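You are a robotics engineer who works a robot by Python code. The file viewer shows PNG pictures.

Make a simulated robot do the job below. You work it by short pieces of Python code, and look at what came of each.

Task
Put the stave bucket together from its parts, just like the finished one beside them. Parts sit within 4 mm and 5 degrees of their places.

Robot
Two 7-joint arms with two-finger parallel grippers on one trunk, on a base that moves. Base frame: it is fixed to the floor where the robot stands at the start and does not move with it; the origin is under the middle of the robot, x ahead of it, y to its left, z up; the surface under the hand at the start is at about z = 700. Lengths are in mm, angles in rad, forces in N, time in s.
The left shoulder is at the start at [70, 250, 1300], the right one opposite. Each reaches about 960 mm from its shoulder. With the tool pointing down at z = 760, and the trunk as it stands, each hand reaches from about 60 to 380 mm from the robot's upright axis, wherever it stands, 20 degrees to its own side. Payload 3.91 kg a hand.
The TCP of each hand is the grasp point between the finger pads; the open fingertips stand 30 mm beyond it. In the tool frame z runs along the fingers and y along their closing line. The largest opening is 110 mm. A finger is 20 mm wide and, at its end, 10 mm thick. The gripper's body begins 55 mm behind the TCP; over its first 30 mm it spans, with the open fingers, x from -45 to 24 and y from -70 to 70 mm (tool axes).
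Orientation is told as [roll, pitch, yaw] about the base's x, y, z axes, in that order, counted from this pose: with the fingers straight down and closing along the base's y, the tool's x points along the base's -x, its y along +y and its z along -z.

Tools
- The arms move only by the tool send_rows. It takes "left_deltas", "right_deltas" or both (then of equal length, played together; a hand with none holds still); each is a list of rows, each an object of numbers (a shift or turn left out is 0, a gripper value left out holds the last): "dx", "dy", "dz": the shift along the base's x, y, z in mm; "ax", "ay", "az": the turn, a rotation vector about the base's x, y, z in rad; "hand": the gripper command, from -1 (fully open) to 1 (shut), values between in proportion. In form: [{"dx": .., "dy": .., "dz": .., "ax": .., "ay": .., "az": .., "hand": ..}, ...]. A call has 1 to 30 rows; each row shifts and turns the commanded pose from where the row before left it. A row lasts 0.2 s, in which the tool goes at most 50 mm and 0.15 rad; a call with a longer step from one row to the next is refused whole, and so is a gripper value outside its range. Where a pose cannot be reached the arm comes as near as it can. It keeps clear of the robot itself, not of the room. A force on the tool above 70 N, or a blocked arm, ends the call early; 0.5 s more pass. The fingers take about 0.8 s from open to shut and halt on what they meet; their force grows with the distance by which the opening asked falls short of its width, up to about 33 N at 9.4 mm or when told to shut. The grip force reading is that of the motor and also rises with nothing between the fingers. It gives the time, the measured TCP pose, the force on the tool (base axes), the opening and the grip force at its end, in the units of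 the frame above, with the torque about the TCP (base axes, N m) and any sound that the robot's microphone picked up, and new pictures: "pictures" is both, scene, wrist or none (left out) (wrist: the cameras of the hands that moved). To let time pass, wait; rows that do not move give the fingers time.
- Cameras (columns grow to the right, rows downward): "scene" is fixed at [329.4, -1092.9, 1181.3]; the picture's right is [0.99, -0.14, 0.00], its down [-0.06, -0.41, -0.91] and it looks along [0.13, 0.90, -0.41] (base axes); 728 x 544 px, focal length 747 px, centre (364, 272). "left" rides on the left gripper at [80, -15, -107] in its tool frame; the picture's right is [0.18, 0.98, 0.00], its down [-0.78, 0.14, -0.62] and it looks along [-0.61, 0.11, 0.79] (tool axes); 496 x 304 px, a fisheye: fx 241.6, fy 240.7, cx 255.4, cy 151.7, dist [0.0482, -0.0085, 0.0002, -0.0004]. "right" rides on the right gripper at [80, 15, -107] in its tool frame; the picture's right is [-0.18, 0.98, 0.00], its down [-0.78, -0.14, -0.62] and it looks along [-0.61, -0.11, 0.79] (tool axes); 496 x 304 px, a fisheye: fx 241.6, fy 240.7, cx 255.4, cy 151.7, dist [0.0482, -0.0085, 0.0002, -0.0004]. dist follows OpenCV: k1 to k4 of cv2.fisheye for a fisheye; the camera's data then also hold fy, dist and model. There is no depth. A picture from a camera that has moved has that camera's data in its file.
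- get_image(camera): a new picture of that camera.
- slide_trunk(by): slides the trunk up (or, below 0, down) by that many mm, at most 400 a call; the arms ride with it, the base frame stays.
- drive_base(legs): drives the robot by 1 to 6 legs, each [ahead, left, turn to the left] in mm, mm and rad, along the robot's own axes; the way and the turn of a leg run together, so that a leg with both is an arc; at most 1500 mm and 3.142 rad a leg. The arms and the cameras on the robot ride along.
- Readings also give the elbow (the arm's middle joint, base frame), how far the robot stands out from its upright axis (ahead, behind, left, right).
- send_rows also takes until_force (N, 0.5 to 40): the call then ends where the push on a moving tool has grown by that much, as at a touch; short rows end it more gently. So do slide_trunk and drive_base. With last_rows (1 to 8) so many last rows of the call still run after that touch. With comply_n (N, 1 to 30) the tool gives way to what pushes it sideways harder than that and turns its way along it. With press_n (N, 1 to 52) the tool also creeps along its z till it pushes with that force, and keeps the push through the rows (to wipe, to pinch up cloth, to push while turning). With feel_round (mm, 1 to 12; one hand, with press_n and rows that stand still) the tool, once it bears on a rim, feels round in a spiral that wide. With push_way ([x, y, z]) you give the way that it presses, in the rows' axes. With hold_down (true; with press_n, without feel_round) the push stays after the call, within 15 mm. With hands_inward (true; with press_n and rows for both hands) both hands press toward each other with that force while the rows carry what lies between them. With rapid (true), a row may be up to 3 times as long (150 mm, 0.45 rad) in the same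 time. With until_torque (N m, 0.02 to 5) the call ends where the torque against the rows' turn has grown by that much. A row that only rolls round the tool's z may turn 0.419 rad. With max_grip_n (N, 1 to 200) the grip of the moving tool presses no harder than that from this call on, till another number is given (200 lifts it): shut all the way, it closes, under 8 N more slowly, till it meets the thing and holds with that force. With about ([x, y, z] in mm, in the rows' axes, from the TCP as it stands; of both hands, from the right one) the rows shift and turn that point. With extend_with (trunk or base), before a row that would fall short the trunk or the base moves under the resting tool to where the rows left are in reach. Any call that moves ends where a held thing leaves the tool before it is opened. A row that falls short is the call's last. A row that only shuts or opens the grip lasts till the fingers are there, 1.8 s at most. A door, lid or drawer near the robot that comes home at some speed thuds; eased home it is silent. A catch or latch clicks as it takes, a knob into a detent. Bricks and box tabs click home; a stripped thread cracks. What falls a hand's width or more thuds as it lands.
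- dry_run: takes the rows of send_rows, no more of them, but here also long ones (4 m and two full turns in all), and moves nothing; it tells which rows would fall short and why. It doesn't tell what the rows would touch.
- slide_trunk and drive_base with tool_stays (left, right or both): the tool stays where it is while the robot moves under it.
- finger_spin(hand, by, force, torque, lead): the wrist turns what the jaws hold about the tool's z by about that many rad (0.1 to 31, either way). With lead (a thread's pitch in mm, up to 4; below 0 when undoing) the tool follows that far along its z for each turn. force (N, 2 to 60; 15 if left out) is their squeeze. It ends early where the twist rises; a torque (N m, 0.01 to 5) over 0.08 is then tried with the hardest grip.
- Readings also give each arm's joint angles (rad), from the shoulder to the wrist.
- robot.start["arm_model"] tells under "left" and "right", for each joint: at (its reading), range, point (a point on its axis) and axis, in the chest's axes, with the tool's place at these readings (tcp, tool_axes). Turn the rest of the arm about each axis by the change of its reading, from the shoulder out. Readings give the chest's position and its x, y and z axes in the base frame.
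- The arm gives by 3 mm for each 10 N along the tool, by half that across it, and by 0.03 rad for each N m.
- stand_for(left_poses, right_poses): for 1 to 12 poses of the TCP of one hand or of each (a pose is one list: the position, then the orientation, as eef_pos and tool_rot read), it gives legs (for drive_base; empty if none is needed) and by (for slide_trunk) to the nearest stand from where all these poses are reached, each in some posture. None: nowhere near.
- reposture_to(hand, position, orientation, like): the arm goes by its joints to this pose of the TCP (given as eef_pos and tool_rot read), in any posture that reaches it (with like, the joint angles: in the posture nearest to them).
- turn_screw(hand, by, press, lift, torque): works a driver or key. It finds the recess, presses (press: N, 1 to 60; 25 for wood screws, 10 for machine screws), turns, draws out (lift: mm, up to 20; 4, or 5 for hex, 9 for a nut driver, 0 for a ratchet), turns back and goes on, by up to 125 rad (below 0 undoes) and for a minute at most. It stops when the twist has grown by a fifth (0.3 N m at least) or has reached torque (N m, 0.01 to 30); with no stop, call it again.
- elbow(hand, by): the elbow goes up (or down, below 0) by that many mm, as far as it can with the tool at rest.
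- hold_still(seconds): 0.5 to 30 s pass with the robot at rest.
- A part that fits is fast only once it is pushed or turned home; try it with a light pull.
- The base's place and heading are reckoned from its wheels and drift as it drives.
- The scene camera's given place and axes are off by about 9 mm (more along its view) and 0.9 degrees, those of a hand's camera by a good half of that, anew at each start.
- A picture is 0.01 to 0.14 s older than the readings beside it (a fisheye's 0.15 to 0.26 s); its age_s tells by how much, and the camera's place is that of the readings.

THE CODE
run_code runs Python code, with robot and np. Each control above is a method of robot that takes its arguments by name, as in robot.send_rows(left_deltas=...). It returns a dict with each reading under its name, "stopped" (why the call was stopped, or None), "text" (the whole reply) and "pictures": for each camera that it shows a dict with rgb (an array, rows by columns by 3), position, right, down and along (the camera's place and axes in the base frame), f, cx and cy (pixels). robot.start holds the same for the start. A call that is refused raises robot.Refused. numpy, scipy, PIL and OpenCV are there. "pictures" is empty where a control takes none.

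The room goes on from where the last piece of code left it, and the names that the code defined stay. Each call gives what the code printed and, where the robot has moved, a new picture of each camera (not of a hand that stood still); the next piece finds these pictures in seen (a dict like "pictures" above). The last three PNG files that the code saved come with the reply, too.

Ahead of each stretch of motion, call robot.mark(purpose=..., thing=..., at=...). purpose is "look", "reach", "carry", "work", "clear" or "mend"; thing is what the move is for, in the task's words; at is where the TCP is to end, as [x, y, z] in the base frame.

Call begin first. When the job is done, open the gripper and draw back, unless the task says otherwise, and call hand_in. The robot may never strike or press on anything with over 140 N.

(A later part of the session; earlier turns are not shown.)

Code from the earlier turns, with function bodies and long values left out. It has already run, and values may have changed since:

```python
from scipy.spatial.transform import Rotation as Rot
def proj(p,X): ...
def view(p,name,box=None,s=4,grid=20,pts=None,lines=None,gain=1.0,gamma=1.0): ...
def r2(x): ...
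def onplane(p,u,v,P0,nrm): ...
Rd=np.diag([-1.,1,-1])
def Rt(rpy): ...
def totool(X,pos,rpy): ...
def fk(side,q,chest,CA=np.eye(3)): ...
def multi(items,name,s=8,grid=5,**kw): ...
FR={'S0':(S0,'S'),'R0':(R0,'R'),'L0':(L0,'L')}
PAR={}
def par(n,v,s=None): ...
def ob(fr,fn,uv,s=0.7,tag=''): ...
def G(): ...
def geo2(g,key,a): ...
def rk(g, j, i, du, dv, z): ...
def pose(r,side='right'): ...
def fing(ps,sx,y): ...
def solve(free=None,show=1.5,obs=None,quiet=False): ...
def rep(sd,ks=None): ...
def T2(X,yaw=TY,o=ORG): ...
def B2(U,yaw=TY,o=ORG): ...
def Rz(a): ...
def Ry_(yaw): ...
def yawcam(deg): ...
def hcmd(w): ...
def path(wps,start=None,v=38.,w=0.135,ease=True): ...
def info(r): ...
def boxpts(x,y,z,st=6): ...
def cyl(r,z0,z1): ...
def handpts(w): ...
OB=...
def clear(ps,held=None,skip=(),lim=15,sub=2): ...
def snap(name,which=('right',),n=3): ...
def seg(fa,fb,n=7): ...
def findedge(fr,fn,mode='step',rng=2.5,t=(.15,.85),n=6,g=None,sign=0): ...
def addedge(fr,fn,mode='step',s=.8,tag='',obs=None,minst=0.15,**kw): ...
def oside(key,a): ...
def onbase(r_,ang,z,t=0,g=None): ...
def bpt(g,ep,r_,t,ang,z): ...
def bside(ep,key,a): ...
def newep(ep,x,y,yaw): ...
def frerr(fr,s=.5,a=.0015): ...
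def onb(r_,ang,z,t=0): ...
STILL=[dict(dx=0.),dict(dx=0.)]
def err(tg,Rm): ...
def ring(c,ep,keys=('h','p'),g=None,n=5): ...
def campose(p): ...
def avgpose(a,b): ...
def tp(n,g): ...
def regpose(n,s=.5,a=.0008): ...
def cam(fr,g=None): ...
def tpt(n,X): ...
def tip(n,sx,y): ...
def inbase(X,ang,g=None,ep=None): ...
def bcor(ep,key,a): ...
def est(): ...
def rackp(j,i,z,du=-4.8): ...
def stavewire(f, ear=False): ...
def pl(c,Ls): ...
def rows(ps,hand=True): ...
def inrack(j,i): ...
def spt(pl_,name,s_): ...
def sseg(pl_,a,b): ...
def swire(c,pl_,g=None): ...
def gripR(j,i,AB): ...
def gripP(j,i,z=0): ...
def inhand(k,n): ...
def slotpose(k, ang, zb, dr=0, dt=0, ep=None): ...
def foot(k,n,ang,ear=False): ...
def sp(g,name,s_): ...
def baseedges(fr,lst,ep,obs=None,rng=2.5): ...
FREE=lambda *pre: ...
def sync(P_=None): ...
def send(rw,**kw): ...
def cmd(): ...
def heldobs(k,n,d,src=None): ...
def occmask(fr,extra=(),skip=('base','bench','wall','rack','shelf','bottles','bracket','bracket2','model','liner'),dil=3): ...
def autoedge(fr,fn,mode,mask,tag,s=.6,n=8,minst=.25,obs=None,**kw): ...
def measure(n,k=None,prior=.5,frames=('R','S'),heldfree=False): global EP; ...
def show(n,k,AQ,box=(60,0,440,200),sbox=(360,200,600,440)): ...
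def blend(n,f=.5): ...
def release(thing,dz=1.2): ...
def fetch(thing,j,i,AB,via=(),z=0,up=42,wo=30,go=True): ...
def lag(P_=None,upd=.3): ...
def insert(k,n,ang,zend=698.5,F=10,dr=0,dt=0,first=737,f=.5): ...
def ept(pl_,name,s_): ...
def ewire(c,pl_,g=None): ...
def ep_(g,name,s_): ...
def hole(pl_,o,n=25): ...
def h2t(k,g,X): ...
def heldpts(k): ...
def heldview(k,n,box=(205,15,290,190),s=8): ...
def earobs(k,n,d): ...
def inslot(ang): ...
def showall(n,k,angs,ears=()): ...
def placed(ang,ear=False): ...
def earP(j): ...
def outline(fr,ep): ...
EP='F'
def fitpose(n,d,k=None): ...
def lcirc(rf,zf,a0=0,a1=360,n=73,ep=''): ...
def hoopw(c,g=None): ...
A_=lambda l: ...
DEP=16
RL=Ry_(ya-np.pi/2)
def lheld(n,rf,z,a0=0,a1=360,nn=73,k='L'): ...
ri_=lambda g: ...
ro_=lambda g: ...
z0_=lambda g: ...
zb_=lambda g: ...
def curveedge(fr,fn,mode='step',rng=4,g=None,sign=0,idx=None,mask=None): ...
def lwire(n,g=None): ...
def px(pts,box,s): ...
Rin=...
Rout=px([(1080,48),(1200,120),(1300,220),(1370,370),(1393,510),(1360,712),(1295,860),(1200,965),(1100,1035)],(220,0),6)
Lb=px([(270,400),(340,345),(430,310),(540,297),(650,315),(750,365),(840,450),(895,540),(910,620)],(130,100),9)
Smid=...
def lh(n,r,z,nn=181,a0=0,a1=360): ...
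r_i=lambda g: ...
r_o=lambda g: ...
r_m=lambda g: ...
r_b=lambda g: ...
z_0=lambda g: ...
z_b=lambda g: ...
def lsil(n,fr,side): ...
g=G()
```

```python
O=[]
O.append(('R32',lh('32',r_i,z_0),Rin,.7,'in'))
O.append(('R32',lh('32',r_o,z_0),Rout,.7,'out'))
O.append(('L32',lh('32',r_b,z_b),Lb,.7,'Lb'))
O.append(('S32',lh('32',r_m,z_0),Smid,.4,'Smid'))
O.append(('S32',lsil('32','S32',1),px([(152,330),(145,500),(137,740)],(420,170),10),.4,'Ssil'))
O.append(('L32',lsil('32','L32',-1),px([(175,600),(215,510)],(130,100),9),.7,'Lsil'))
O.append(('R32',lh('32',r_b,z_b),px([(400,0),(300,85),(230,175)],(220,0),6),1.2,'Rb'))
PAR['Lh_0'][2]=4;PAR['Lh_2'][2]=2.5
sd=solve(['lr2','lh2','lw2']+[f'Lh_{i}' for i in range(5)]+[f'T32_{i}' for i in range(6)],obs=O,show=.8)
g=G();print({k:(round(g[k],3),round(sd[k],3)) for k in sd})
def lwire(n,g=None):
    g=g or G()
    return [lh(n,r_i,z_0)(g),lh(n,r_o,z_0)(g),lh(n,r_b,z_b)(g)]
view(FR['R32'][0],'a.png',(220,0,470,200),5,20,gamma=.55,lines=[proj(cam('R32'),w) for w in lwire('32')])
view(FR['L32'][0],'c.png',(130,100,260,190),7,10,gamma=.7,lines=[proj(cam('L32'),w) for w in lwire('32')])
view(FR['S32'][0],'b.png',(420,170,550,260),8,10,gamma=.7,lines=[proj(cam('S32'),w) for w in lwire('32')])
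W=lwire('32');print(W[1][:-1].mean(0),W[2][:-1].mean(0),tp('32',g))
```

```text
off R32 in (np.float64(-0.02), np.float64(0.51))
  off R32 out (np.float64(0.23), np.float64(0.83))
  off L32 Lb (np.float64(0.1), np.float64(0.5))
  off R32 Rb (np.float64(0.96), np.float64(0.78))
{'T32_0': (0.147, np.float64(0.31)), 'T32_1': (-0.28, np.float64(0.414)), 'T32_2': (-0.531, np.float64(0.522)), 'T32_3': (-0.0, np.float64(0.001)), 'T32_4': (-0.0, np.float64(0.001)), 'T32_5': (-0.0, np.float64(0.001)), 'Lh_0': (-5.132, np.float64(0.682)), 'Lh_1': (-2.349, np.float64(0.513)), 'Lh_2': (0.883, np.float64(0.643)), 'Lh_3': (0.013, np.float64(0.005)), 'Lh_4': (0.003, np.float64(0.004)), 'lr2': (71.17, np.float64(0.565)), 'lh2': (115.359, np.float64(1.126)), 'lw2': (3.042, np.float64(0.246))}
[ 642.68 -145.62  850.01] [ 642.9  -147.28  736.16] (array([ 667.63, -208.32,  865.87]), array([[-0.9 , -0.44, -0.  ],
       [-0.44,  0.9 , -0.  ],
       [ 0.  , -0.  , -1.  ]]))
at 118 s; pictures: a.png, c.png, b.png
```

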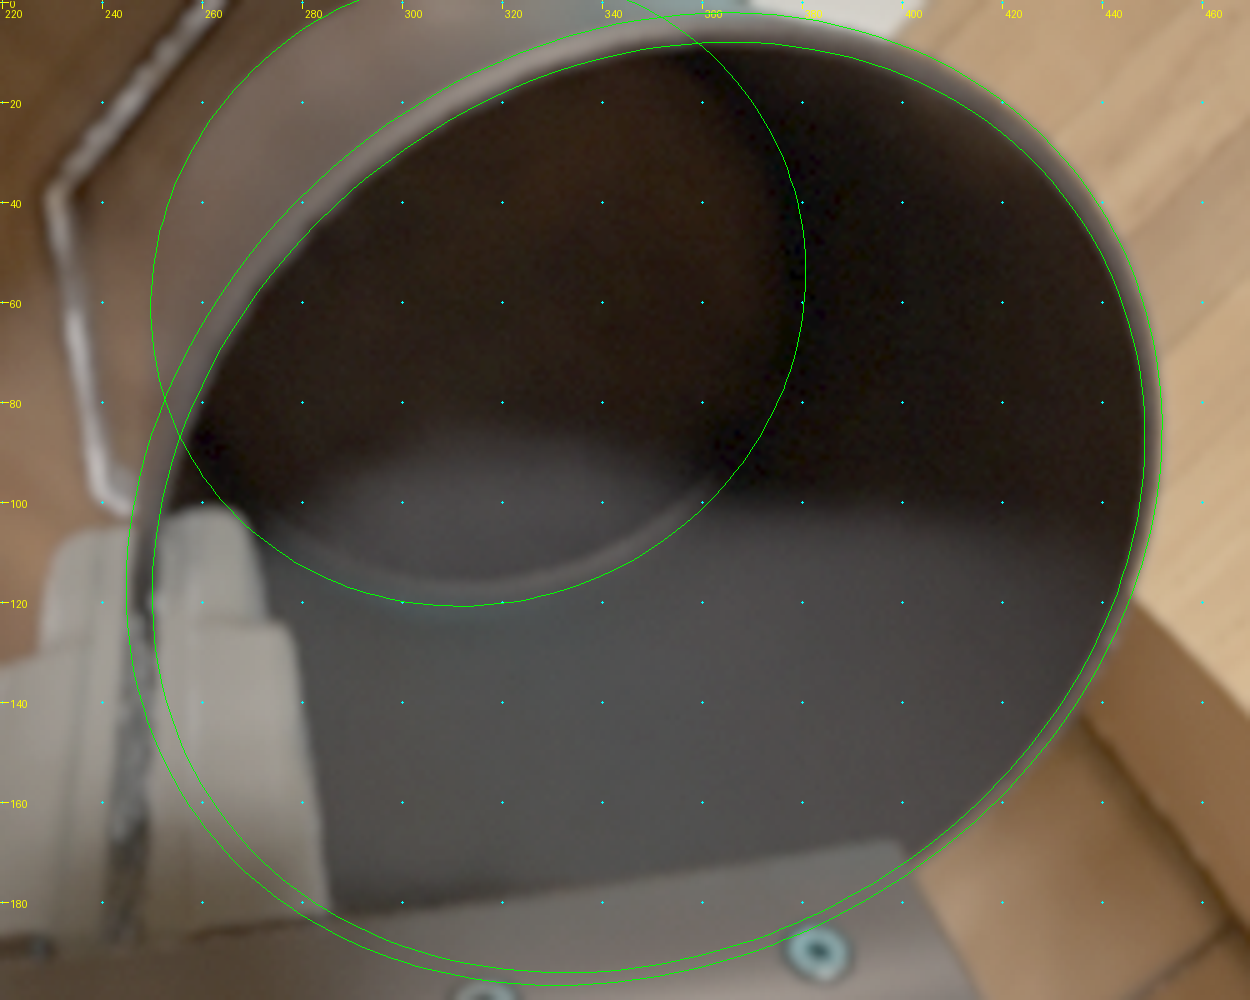

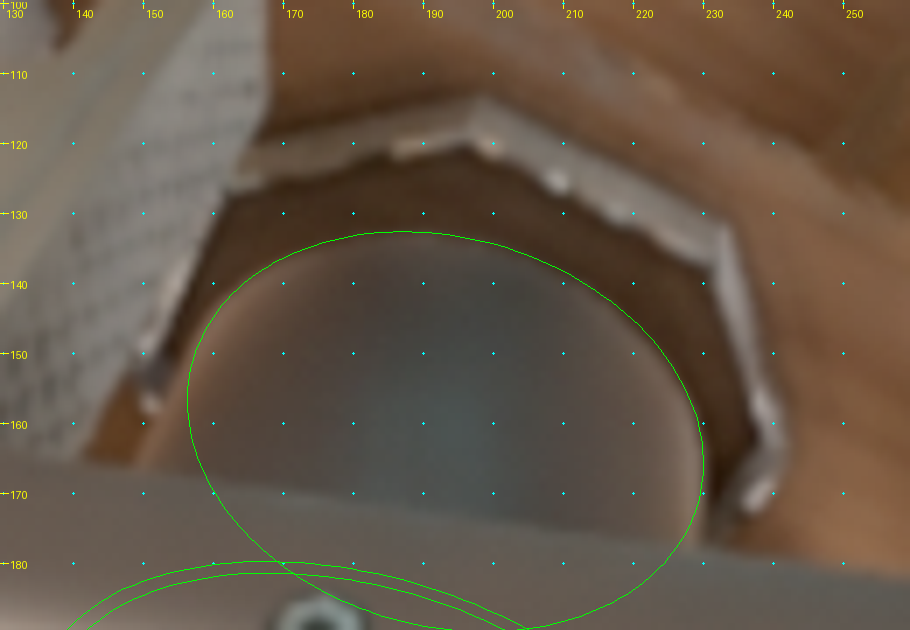

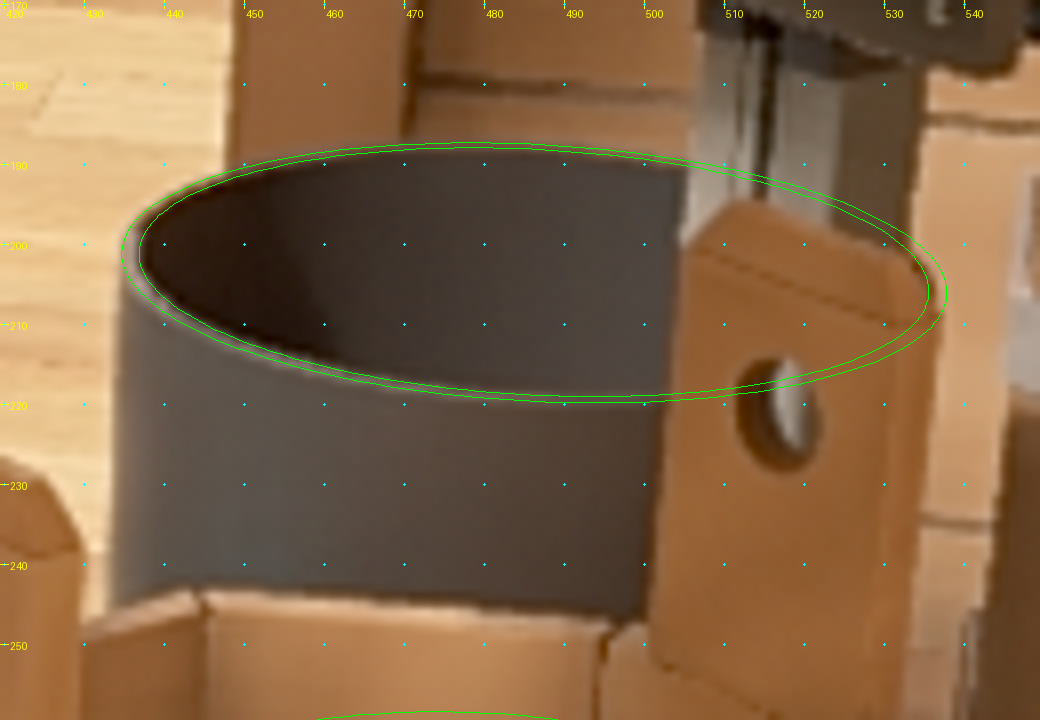

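```python
g=G()
P_,Rm=tp('32',g)
W=lwire('32')
Ltop=Rm.T@(W[1][:-1].mean(0)-P_);Lbot=Rm.T@(W[2][:-1].mean(0)-P_);Lax=(Lbot-Ltop)/np.linalg.norm(Lbot-Ltop)
Lbot=Lbot+1.5*Lax
print(Ltop,Lbot,Lax)
held=np.concatenate([(lh('32',r_o,lambda g,z=z:z,37)(g)-P_)@Rm for z in np.linspace(0,115,8)])
OB.pop('liner',None)
# make the liner upright
R1=Rot.from_rotvec(np.cross(RL@Lax,[0,0,-1.])).as_matrix()@RL
cB=onb(0,0,0);print('bucket',cB,T2(cB))
tgt=np.r_[cB[:2],930]-R1@Lbot
print('tgt',tgt,T2(tgt),Rot.from_matrix(R1@Rd.T).as_euler('xyz'))
p0,R0=cmd()
a=p0+ (tgt-p0)*[.05,.05,0]+[0,0,95]
b=p0+ (tgt-p0)*[.22,.22,0];b[2]=tgt[2]-15
c=p0+ (tgt-p0)*[.42,.42,0];c[2]=tgt[2]+3
ps=path([(a,R0,None),(b,R1,None),(c,R1,None),(tgt,R1,None)],v=32)
clear(ps,held=held,lim=25)
rw=rows(ps,hand=False)
print(robot.dry_run(right_deltas=rw+[dict(dz=-45.)]*4)['text'][:600])
```

```text
[-5.13 67.29 15.81] [ -4.73  65.76 131.16] [ 0.   -0.01  1.  ]
bucket [ 557.48 -353.95    0.  ] [-33.2  25.1   0. ]
tgt [ 582.49 -416.86 1060.25] [  14.58  -22.86 1060.25] [ 0.01 -0.    0.46]
rows 13 near: {('body', 'model'): (24.6, 1), ('held', 'model'): (6.0, 1), ('held', 's45ear'): (13.0, 13), ('held', 's225ear'): (13.4, 13)}
every row is in reach
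at 118 s; pictures: scene
```

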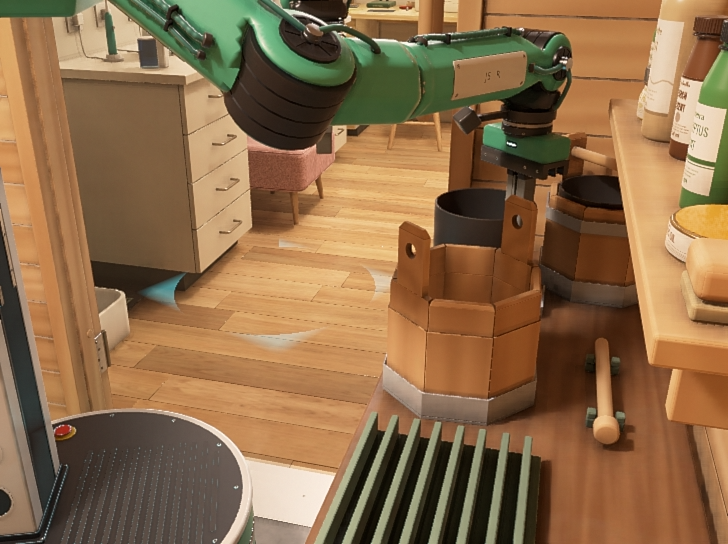

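```python
robot.mark(purpose='carry',thing='liner',at=[float(x) for x in np.r_[tgt[:2],875]])
r=send(rw+STILL);info(r)
snap('33',('right','scene','left'));regpose('33')
g=G()
def bw(g=None):
    g=g or G();o=[]
    for a_ in range(0,360,45):
        o+= list(swire(g,a_)) if False else []
    return o
view(FR['R33'][0],'a.png',(180,0,496,220),4,20,gamma=.7,lines=[proj(cam('R33'),w) for w in lwire('33')])
view(FR['S33'][0],'b.png',(370,40,570,340),4,20,gamma=.8,lines=[proj(cam('S33'),w) for w in lwire('33')])
view(FR['L33'][0],'c.png',None,2.5,20,gamma=.8,lines=[proj(cam('L33'),w) for w in lwire('33')])
```

```text
t 121.0 stop: None | pos [ 582.6 -418.  1059.3] uv [ 15.13 -23.87] rot [0.012, -0.002, 0.46] F [0.3, 0.8, -1.9] M [-0.11, 0.0, -0.05] w 2.3 gf 33.0
   q [0.998, 1.045, -0.92, 1.693, 1.319, -1.735, 0.079] elbow [256.9, -588.3, 1192.8] chest [3.2, -2.1, 1298.7] {}
at 121 s; pictures: scene, right, a.png, b.png, c.png
```

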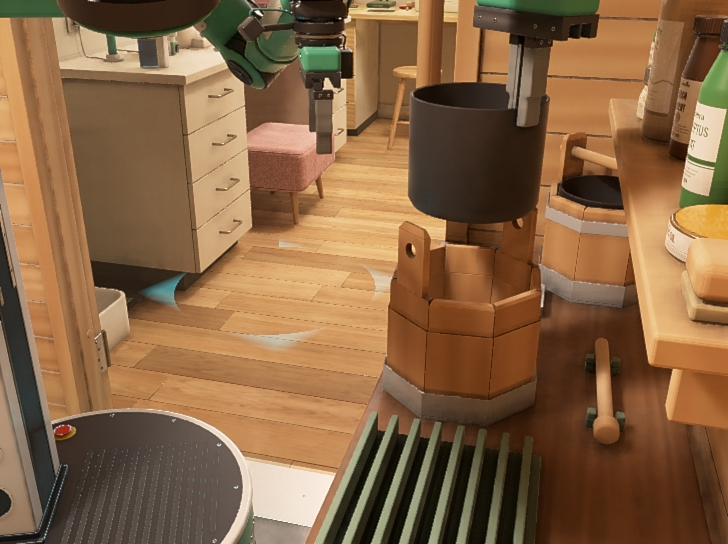

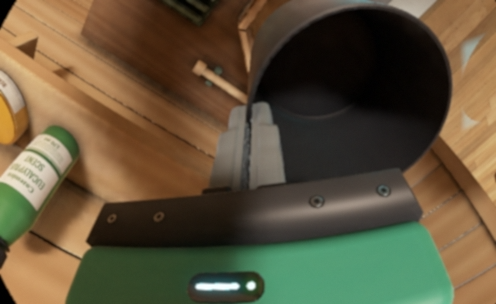

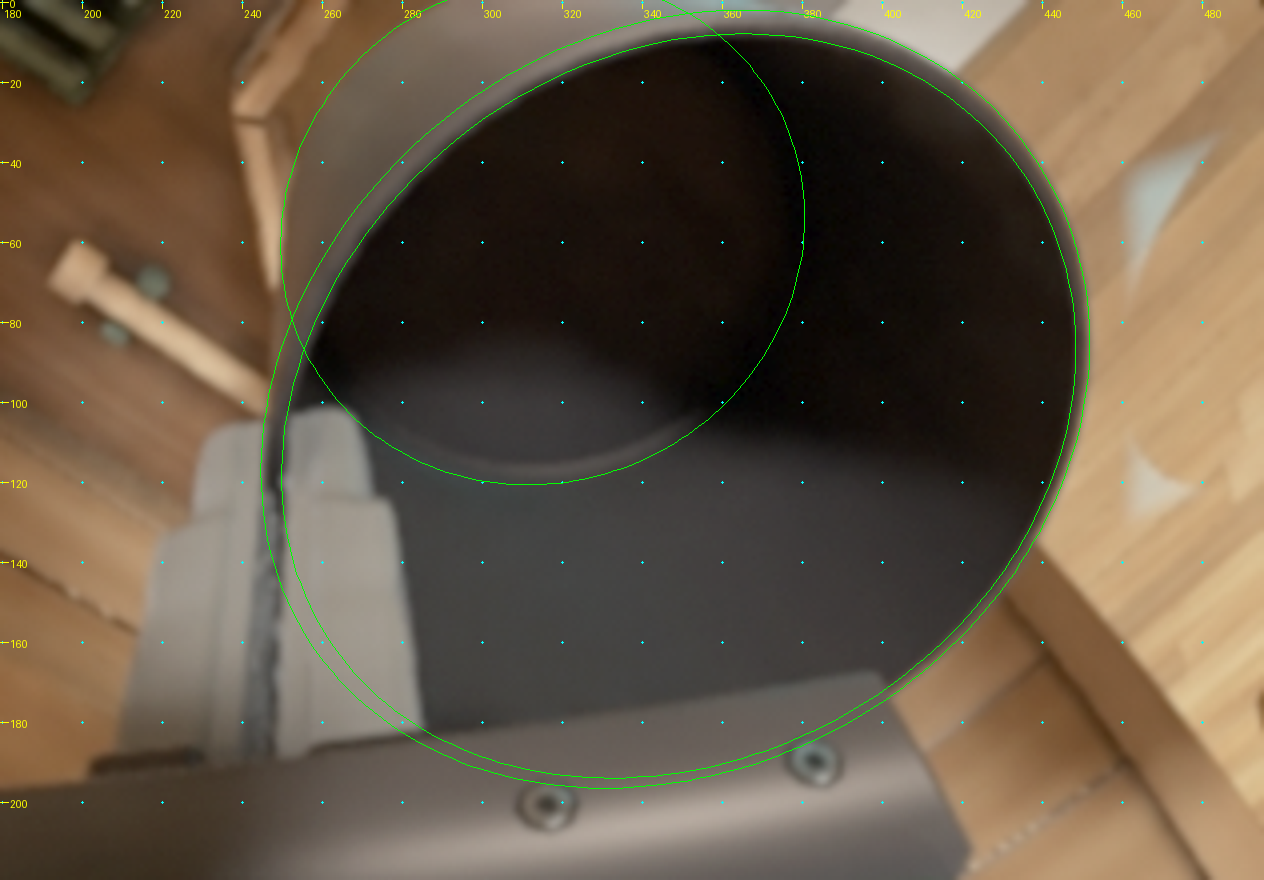

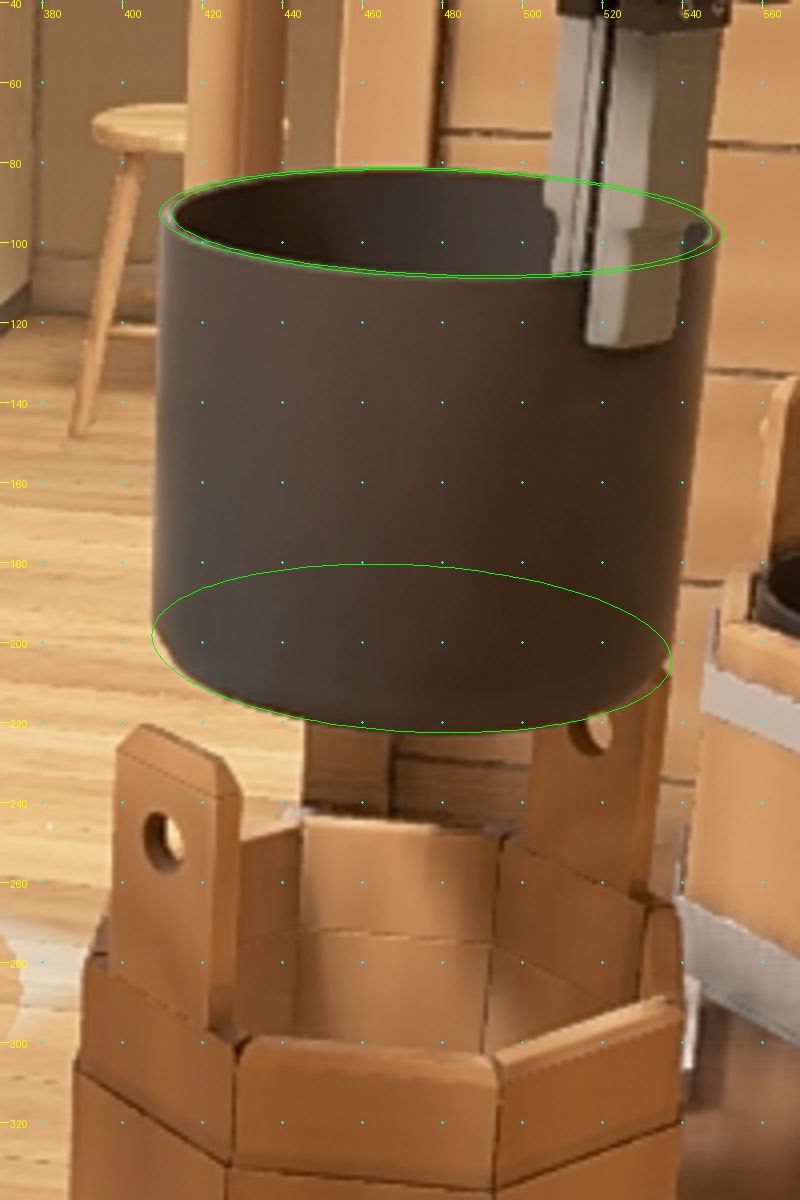

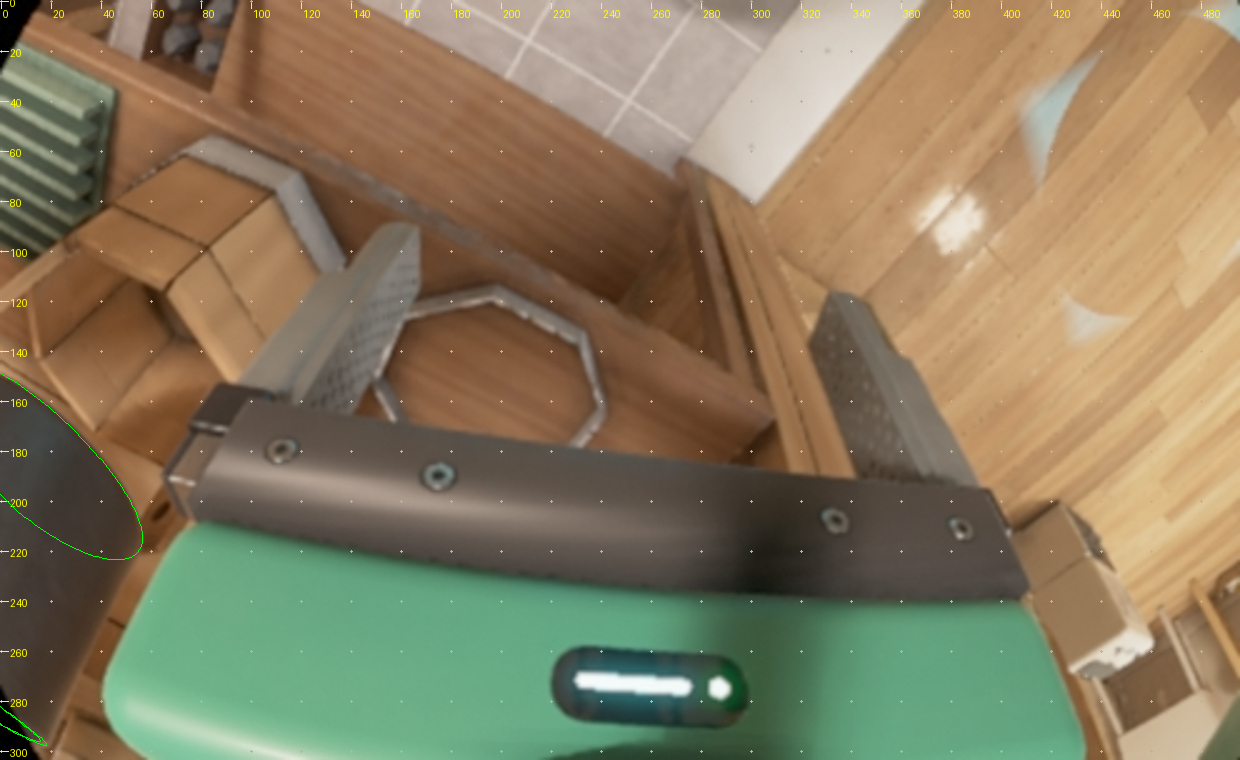

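```python
ALL=range(0,360,45)
def BW(c,g=None): return sum([swire(c,inslot(a),g) for a in ALL],[])+sum([ewire(c,inslot(a),g) for a in (45,225)],[])
def BWtop(c,g=None):
    g=g or G();o=[]
    for a in ALL:
        f=inslot(a)
        for nm in ('it','ot','os'):
            o+=pl(c,[[f(g,sp(g,nm,1)),f(g,sp(g,nm,-1))]])
    return o+sum([ewire(c,inslot(a),g) for a in (45,225)],[])
multi([(FR['S33'][0],(375,180,555,430)),(FR['S33'][0],(375,180,555,430),dict(lines=BW(cam('S33'))))],'b.png',s=4.3,grid=20)
multi([(FR['L33'][0],(0,40,150,240),dict(gamma=.7)),(FR['L33'][0],(0,40,150,240),dict(gamma=.7,lines=BWtop(cam('L33'))))],'c.png',s=5,grid=20)
view(FR['R33'][0],'a.png',(170,0,300,120),8,10,gamma=.8,lines=BWtop(cam('R33')))
```

```text
at 121 s; pictures: b.png, c.png, a.png
```

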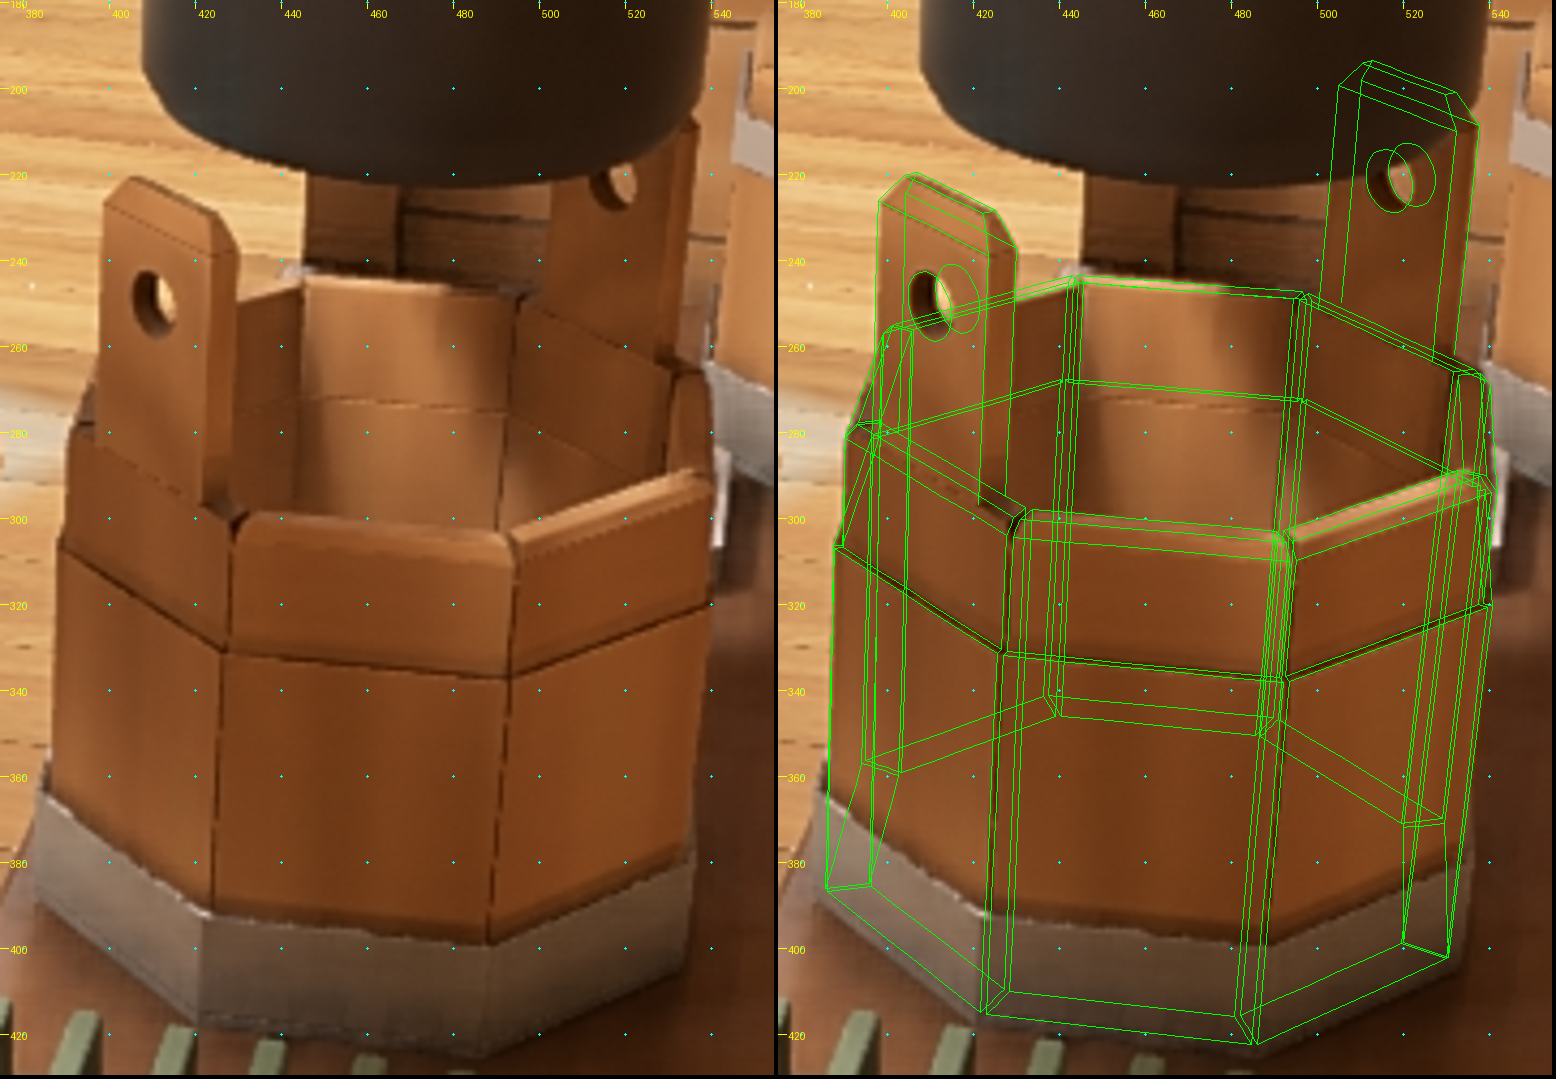

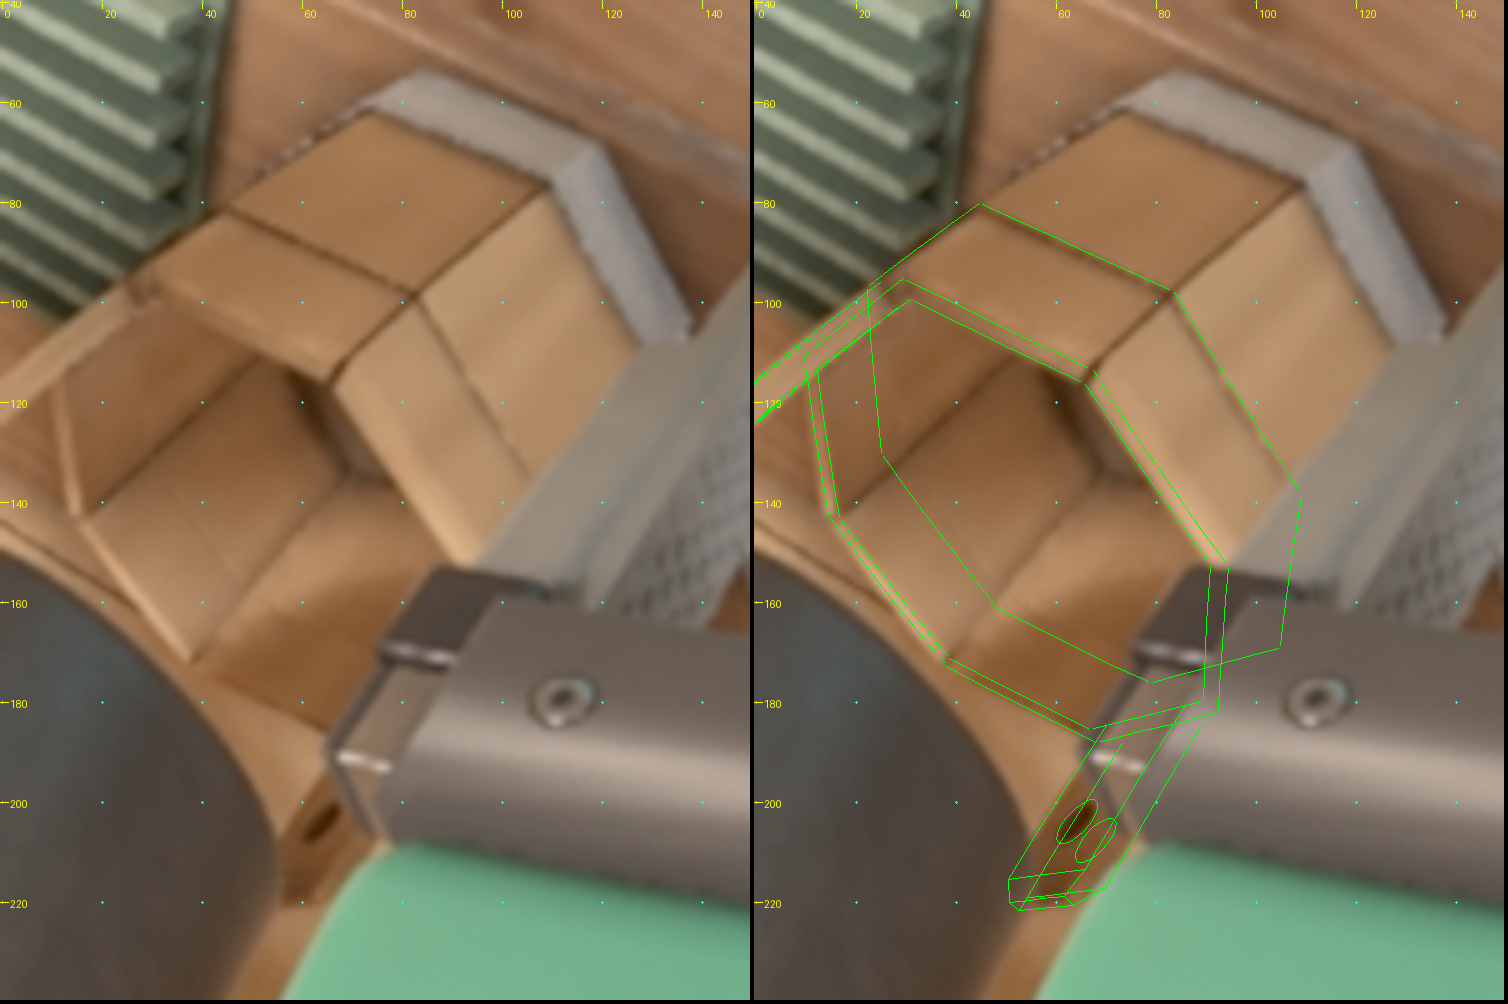

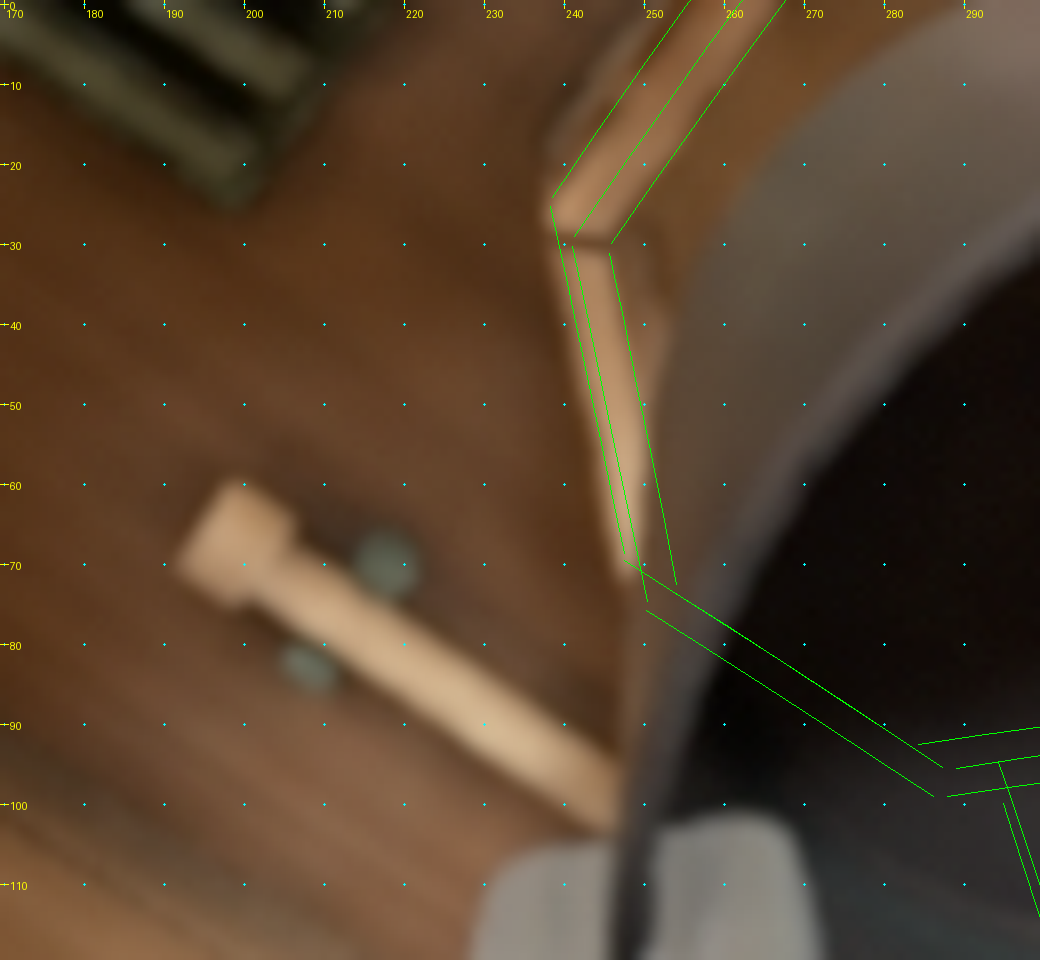

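```python
g=G()
O2=list(O)
for s_ in (1,-1):
    e=curveedge('S33',lsil('33','S33',s_),rng=3,idx=range(1,10));O2.append(('S33',lsil('33','S33',s_),e,.3,f'sil{s_}'));print(len(e))
O2.append(('R33',lh('33',r_i,z_0),Rin,.7,'in'));O2.append(('R33',lh('33',r_o,z_0),Rout,.7,'out'))
sd=solve(['lr2','lh2','lw2']+[f'Lh_{i}' for i in range(5)]+[f'T32_{i}' for i in range(6)]+[f'T33_{i}' for i in range(6)],obs=O2,show=.8)
g=G();print({k:(round(g[k],3),round(sd[k],3)) for k in sd if k[0]!='T' or k[-1] in '012'})
W=lwire('33');print(T2(W[1][:-1].mean(0)),T2(W[2][:-1].mean(0)),tp('33',g)[0],cmd()[0])
# bucket: new epoch from seams
print(EP,[ (k,PAR[k]) for k in ('bx'+EP,'by'+EP,'byaw'+EP)])
def seam(a,nm):  # joint between slot a and a+45
    return lambda g:(inslot(a)(g,sp(g,nm,1))+inslot((a+45)%360)(g,sp(g,nm,-1)))/2
for fr in('S33','L33','R33'):
    print(fr,{(a,nm):proj(cam(fr),seam(a,nm)(g))[0].round(1).tolist() for a in ALL for nm in('it','os')})
view(FR['S33'][0],'b.png',(380,235,550,345),9,10,gamma=.8)
view(FR['L33'][0],'c.png',(0,70,120,190),9,10,gamma=.8)
```

```text
9
9
  off R32 in (np.float64(-0.01), np.float64(0.46))
  off R32 out (np.float64(0.22), np.float64(0.81))
  off L32 Lb (np.float64(0.27), np.float64(0.65))
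  off R32 Rb (np.float64(1.52), np.float64(0.6))
  off R33 in (np.float64(-0.01), np.float64(0.46))
  off R33 out (np.float64(0.22), np.float64(0.81))
{'T32_0': (-0.245, np.float64(0.284)), 'T32_1': (-0.043, np.float64(0.407)), 'T32_2': (-1.852, np.float64(0.474)), 'Lh_0': (-3.505, np.float64(0.246)), 'Lh_1': (-1.69, np.float64(0.24)), 'Lh_2': (-0.216, np.float64(0.537)), 'Lh_3': (0.004, np.float64(0.003)), 'Lh_4': (0.002, np.float64(0.003)), 'lr2': (69.716, np.float64(0.107)), 'lh2': (115.884, np.float64(1.037)), 'lw2': (3.013, np.float64(0.183)), 'T33_0': (0.944, np.float64(0.277)), 'T33_1': (-0.053, np.float64(0.497)), 'T33_2': (-0.003, np.float64(0.5))}
[ -31.72   22.   1045.48] [-32.56  22.51 931.1 ] [ 583.96 -418.74 1058.71] [ 582.89 -417.94 1060.43]
F [('bxF', [557.4756712994028, 557.4756712994028, None]), ('byF', [-353.9491069868292, -353.9491069868292, None]), ('byawF', [-0.3302999080146427, -0.3302999080146427, None])]
S33 {(0, 'it'): [532.2, 266.3], (0, 'os'): [538.5, 292.9], (45, 'it'): [495.1, 249.1], (45, 'os'): [496.8, 272.2], (90, 'it'): [445.0, 245.4], (90, 'os'): [440.8, 267.7], (135, 'it'): [405.8, 256.3], (135, 'os'): [396.5, 280.9], (180, 'it'): [398.4, 277.6], (180, 'os'): [387.5, 306.8], (225, 'it'): [432.9, 297.8], (225, 'os'): [426.1, 331.8], (270, 'it'): [491.3, 302.9], (270, 'os'): [492.7, 338.1], (315, 'it'): [533.1, 288.9], (315, 'os'): [540.0, 320.6]}
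L33 {(0, 'it'): [66.9, 185.3], (0, 'os'): [78.9, 175.9], (45, 'it'): [89.1, 179.6], (45, 'os'): [104.6, 168.9], (90, 'it'): [90.6, 152.3], (90, 'os'): [108.8, 138.1], (135, 'it'): [65.3, 116.1], (135, 'os'): [83.1, 97.7], (180, 'it'): [31.0, 99.5], (180, 'os'): [44.9, 80.2], (225, 'it'): [12.4, 113.4], (225, 'os'): [22.4, 97.0], (270, 'it'): [16.8, 143.1], (270, 'os'): [25.3, 130.4], (315, 'it'): [38.4, 170.9], (315, 'os'): [47.8, 160.7]}
R33 {(0, 'it'): [288.4, 94.9], (0, 'os'): [283.8, 92.0], (45, 'it'): [329.1, 89.3], (45, 'os'): [326.2, 86.1], (90, 'it'): [356.9, 58.8], (90, 'os'): [355.1, 54.2], (135, 'it'): [356.0, 16.5], (135, 'os'): [353.8, 9.8], (180, 'it'): [321.9, -13.8], (180, 'os'): [317.7, -21.9], (225, 'it'): [273.8, -8.4], (225, 'os'): [267.3, -16.0], (270, 'it'): [246.1, 29.9], (270, 'os'): [238.6, 24.2], (315, 'it'): [254.3, 72.5], (315, 'os'): [247.8, 68.6]}
at 121 s; pictures: b.png, c.png
```

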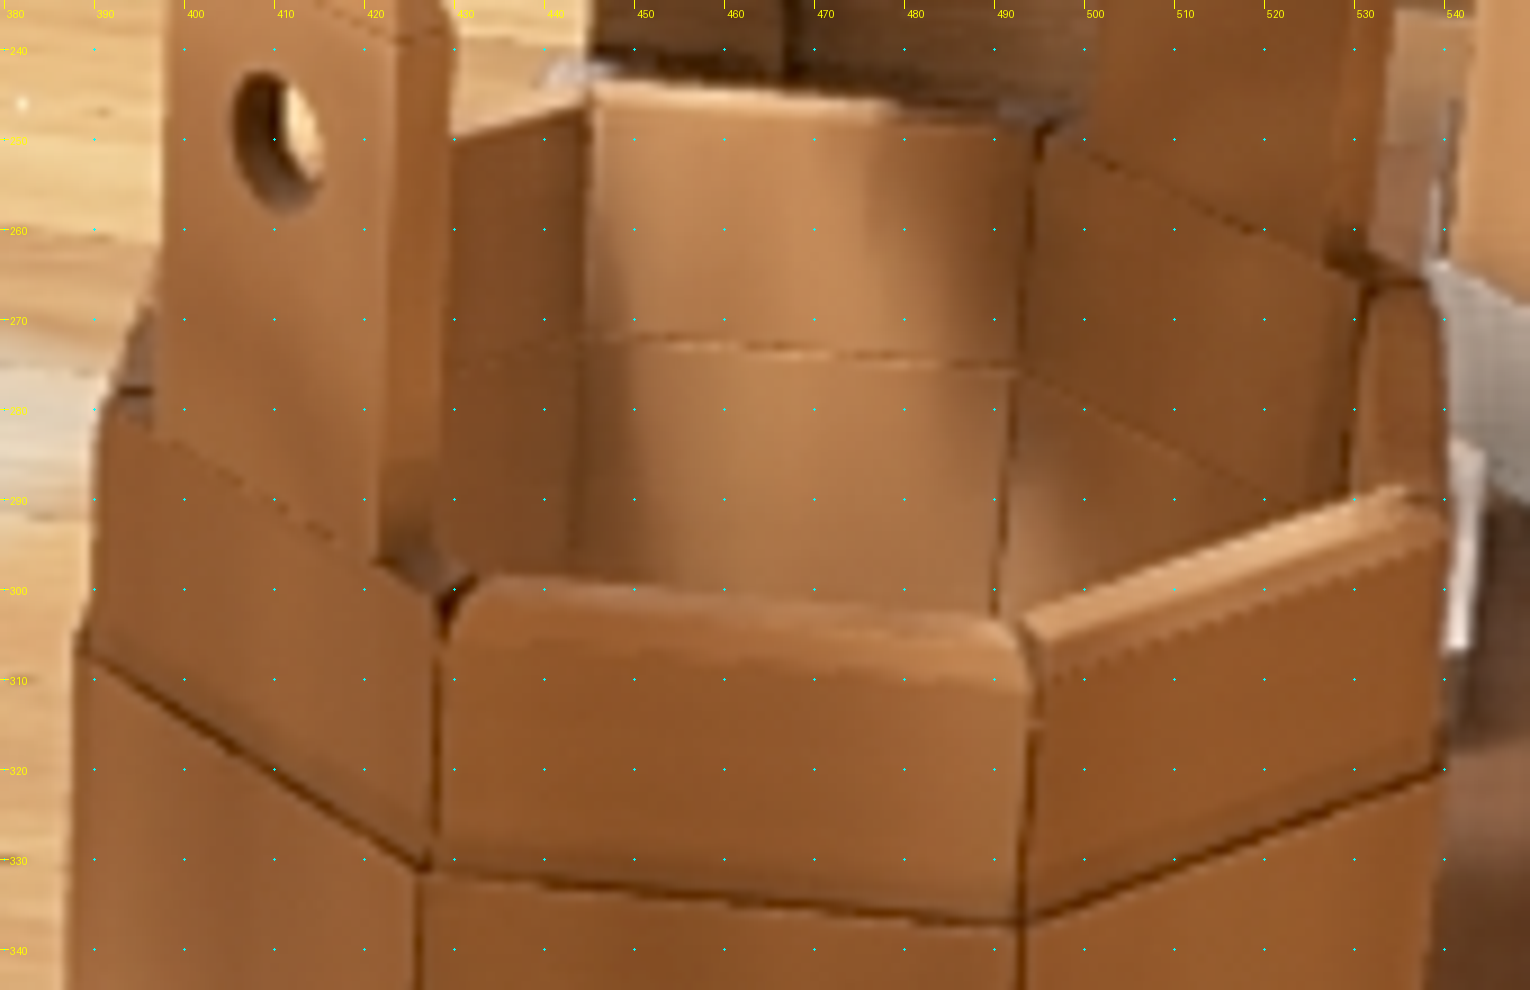

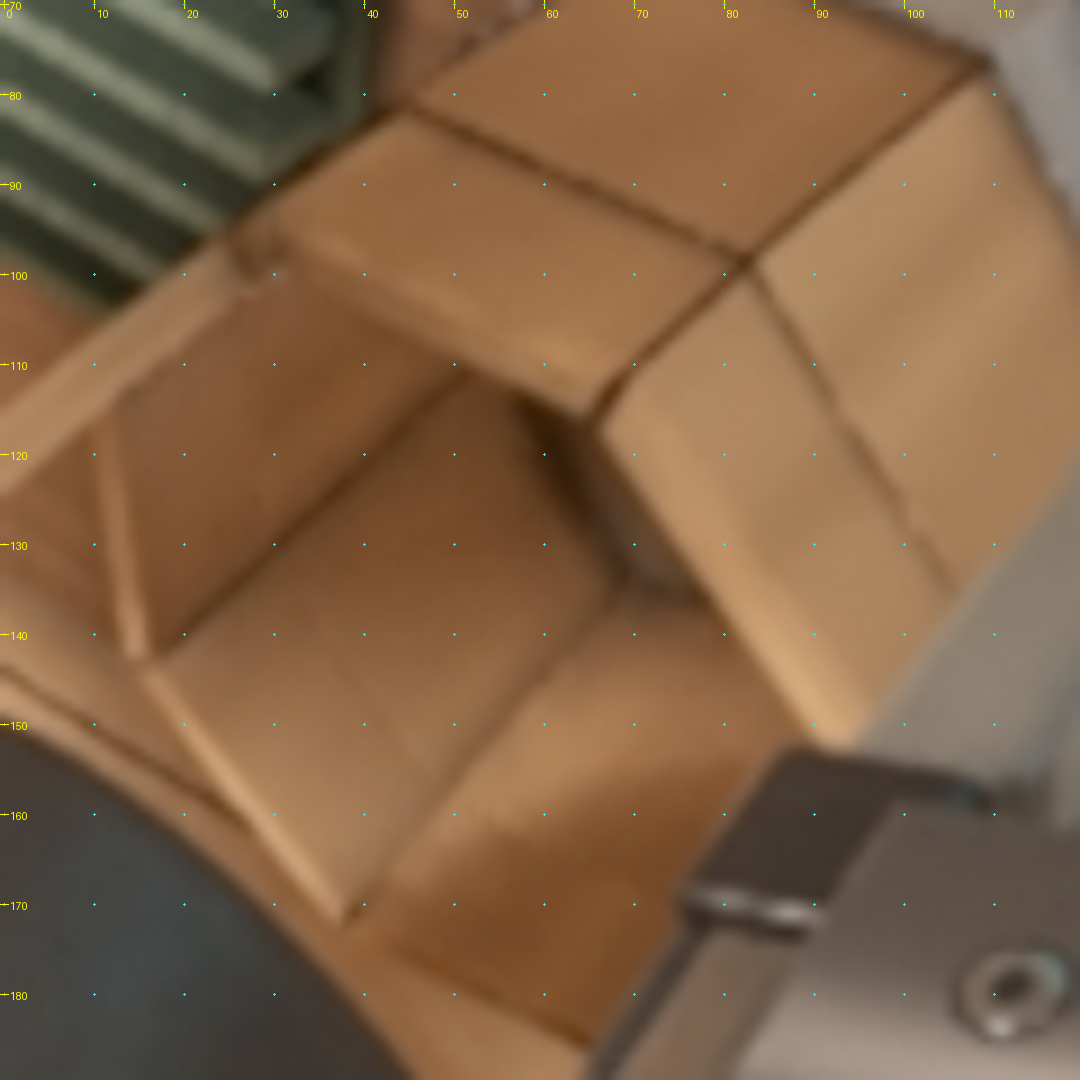

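```python
p0,R0=cmd()
d=B2([-32.9,25.1,0])-B2([-32.4,22.5,0])
pA=p0+d+[0,0,-8];pB=p0+d+[0,0,-76]
ps=path([(pA,R0,None,8),(pB,R0,None,20)],ease=True)
r=send(rows(ps,hand=False));info(r)
if not r['stopped'] and abs(r['right_force'][2]+1.4)<4:
    n=11;dz=(876.3-cmd()[0][2])/n
    r=send([dict(dz=dz)]*n+STILL,until_force=6);info(r)
snap('34',('right','scene','left'));regpose('34')
view(FR['S34'][0],'b.png',(370,150,570,430),4,20,gamma=.8,lines=[proj(cam('S34'),w) for w in lwire('34')[:2]])
view(FR['R34'][0],'a.png',None,2.5,20,gamma=.7)
```

```text
t 122.7 stop: None | pos [ 584.4 -415.9  983.7] uv [ 15.96 -21.23] rot [0.016, -0.007, 0.448] F [-0.6, -0.1, -2.1] M [-0.1, -0.03, 0.02] w 2.3 gf 32.7
   q [0.89, 1.019, -0.953, 1.646, 1.251, -1.6, 0.063] elbow [249.7, -582.2, 1168.2] chest [3.2, -2.0, 1298.7] {}
t 127.6 stop: None | pos [ 583.5 -415.7  877.2] uv [ 15.05 -21.4 ] rot [0.016, -0.006, 0.448] F [0.1, -0.7, -1.6] M [-0.1, -0.02, -0.02] w 2.3 gf 33.0
   q [0.778, 0.956, -1.023, 1.518, 1.166, -1.412, 0.019] elbow [251.4, -566.8, 1133.2] chest [3.2, -2.0, 1298.3] {}
at 128 s; pictures: scene, right, b.png, a.png
```

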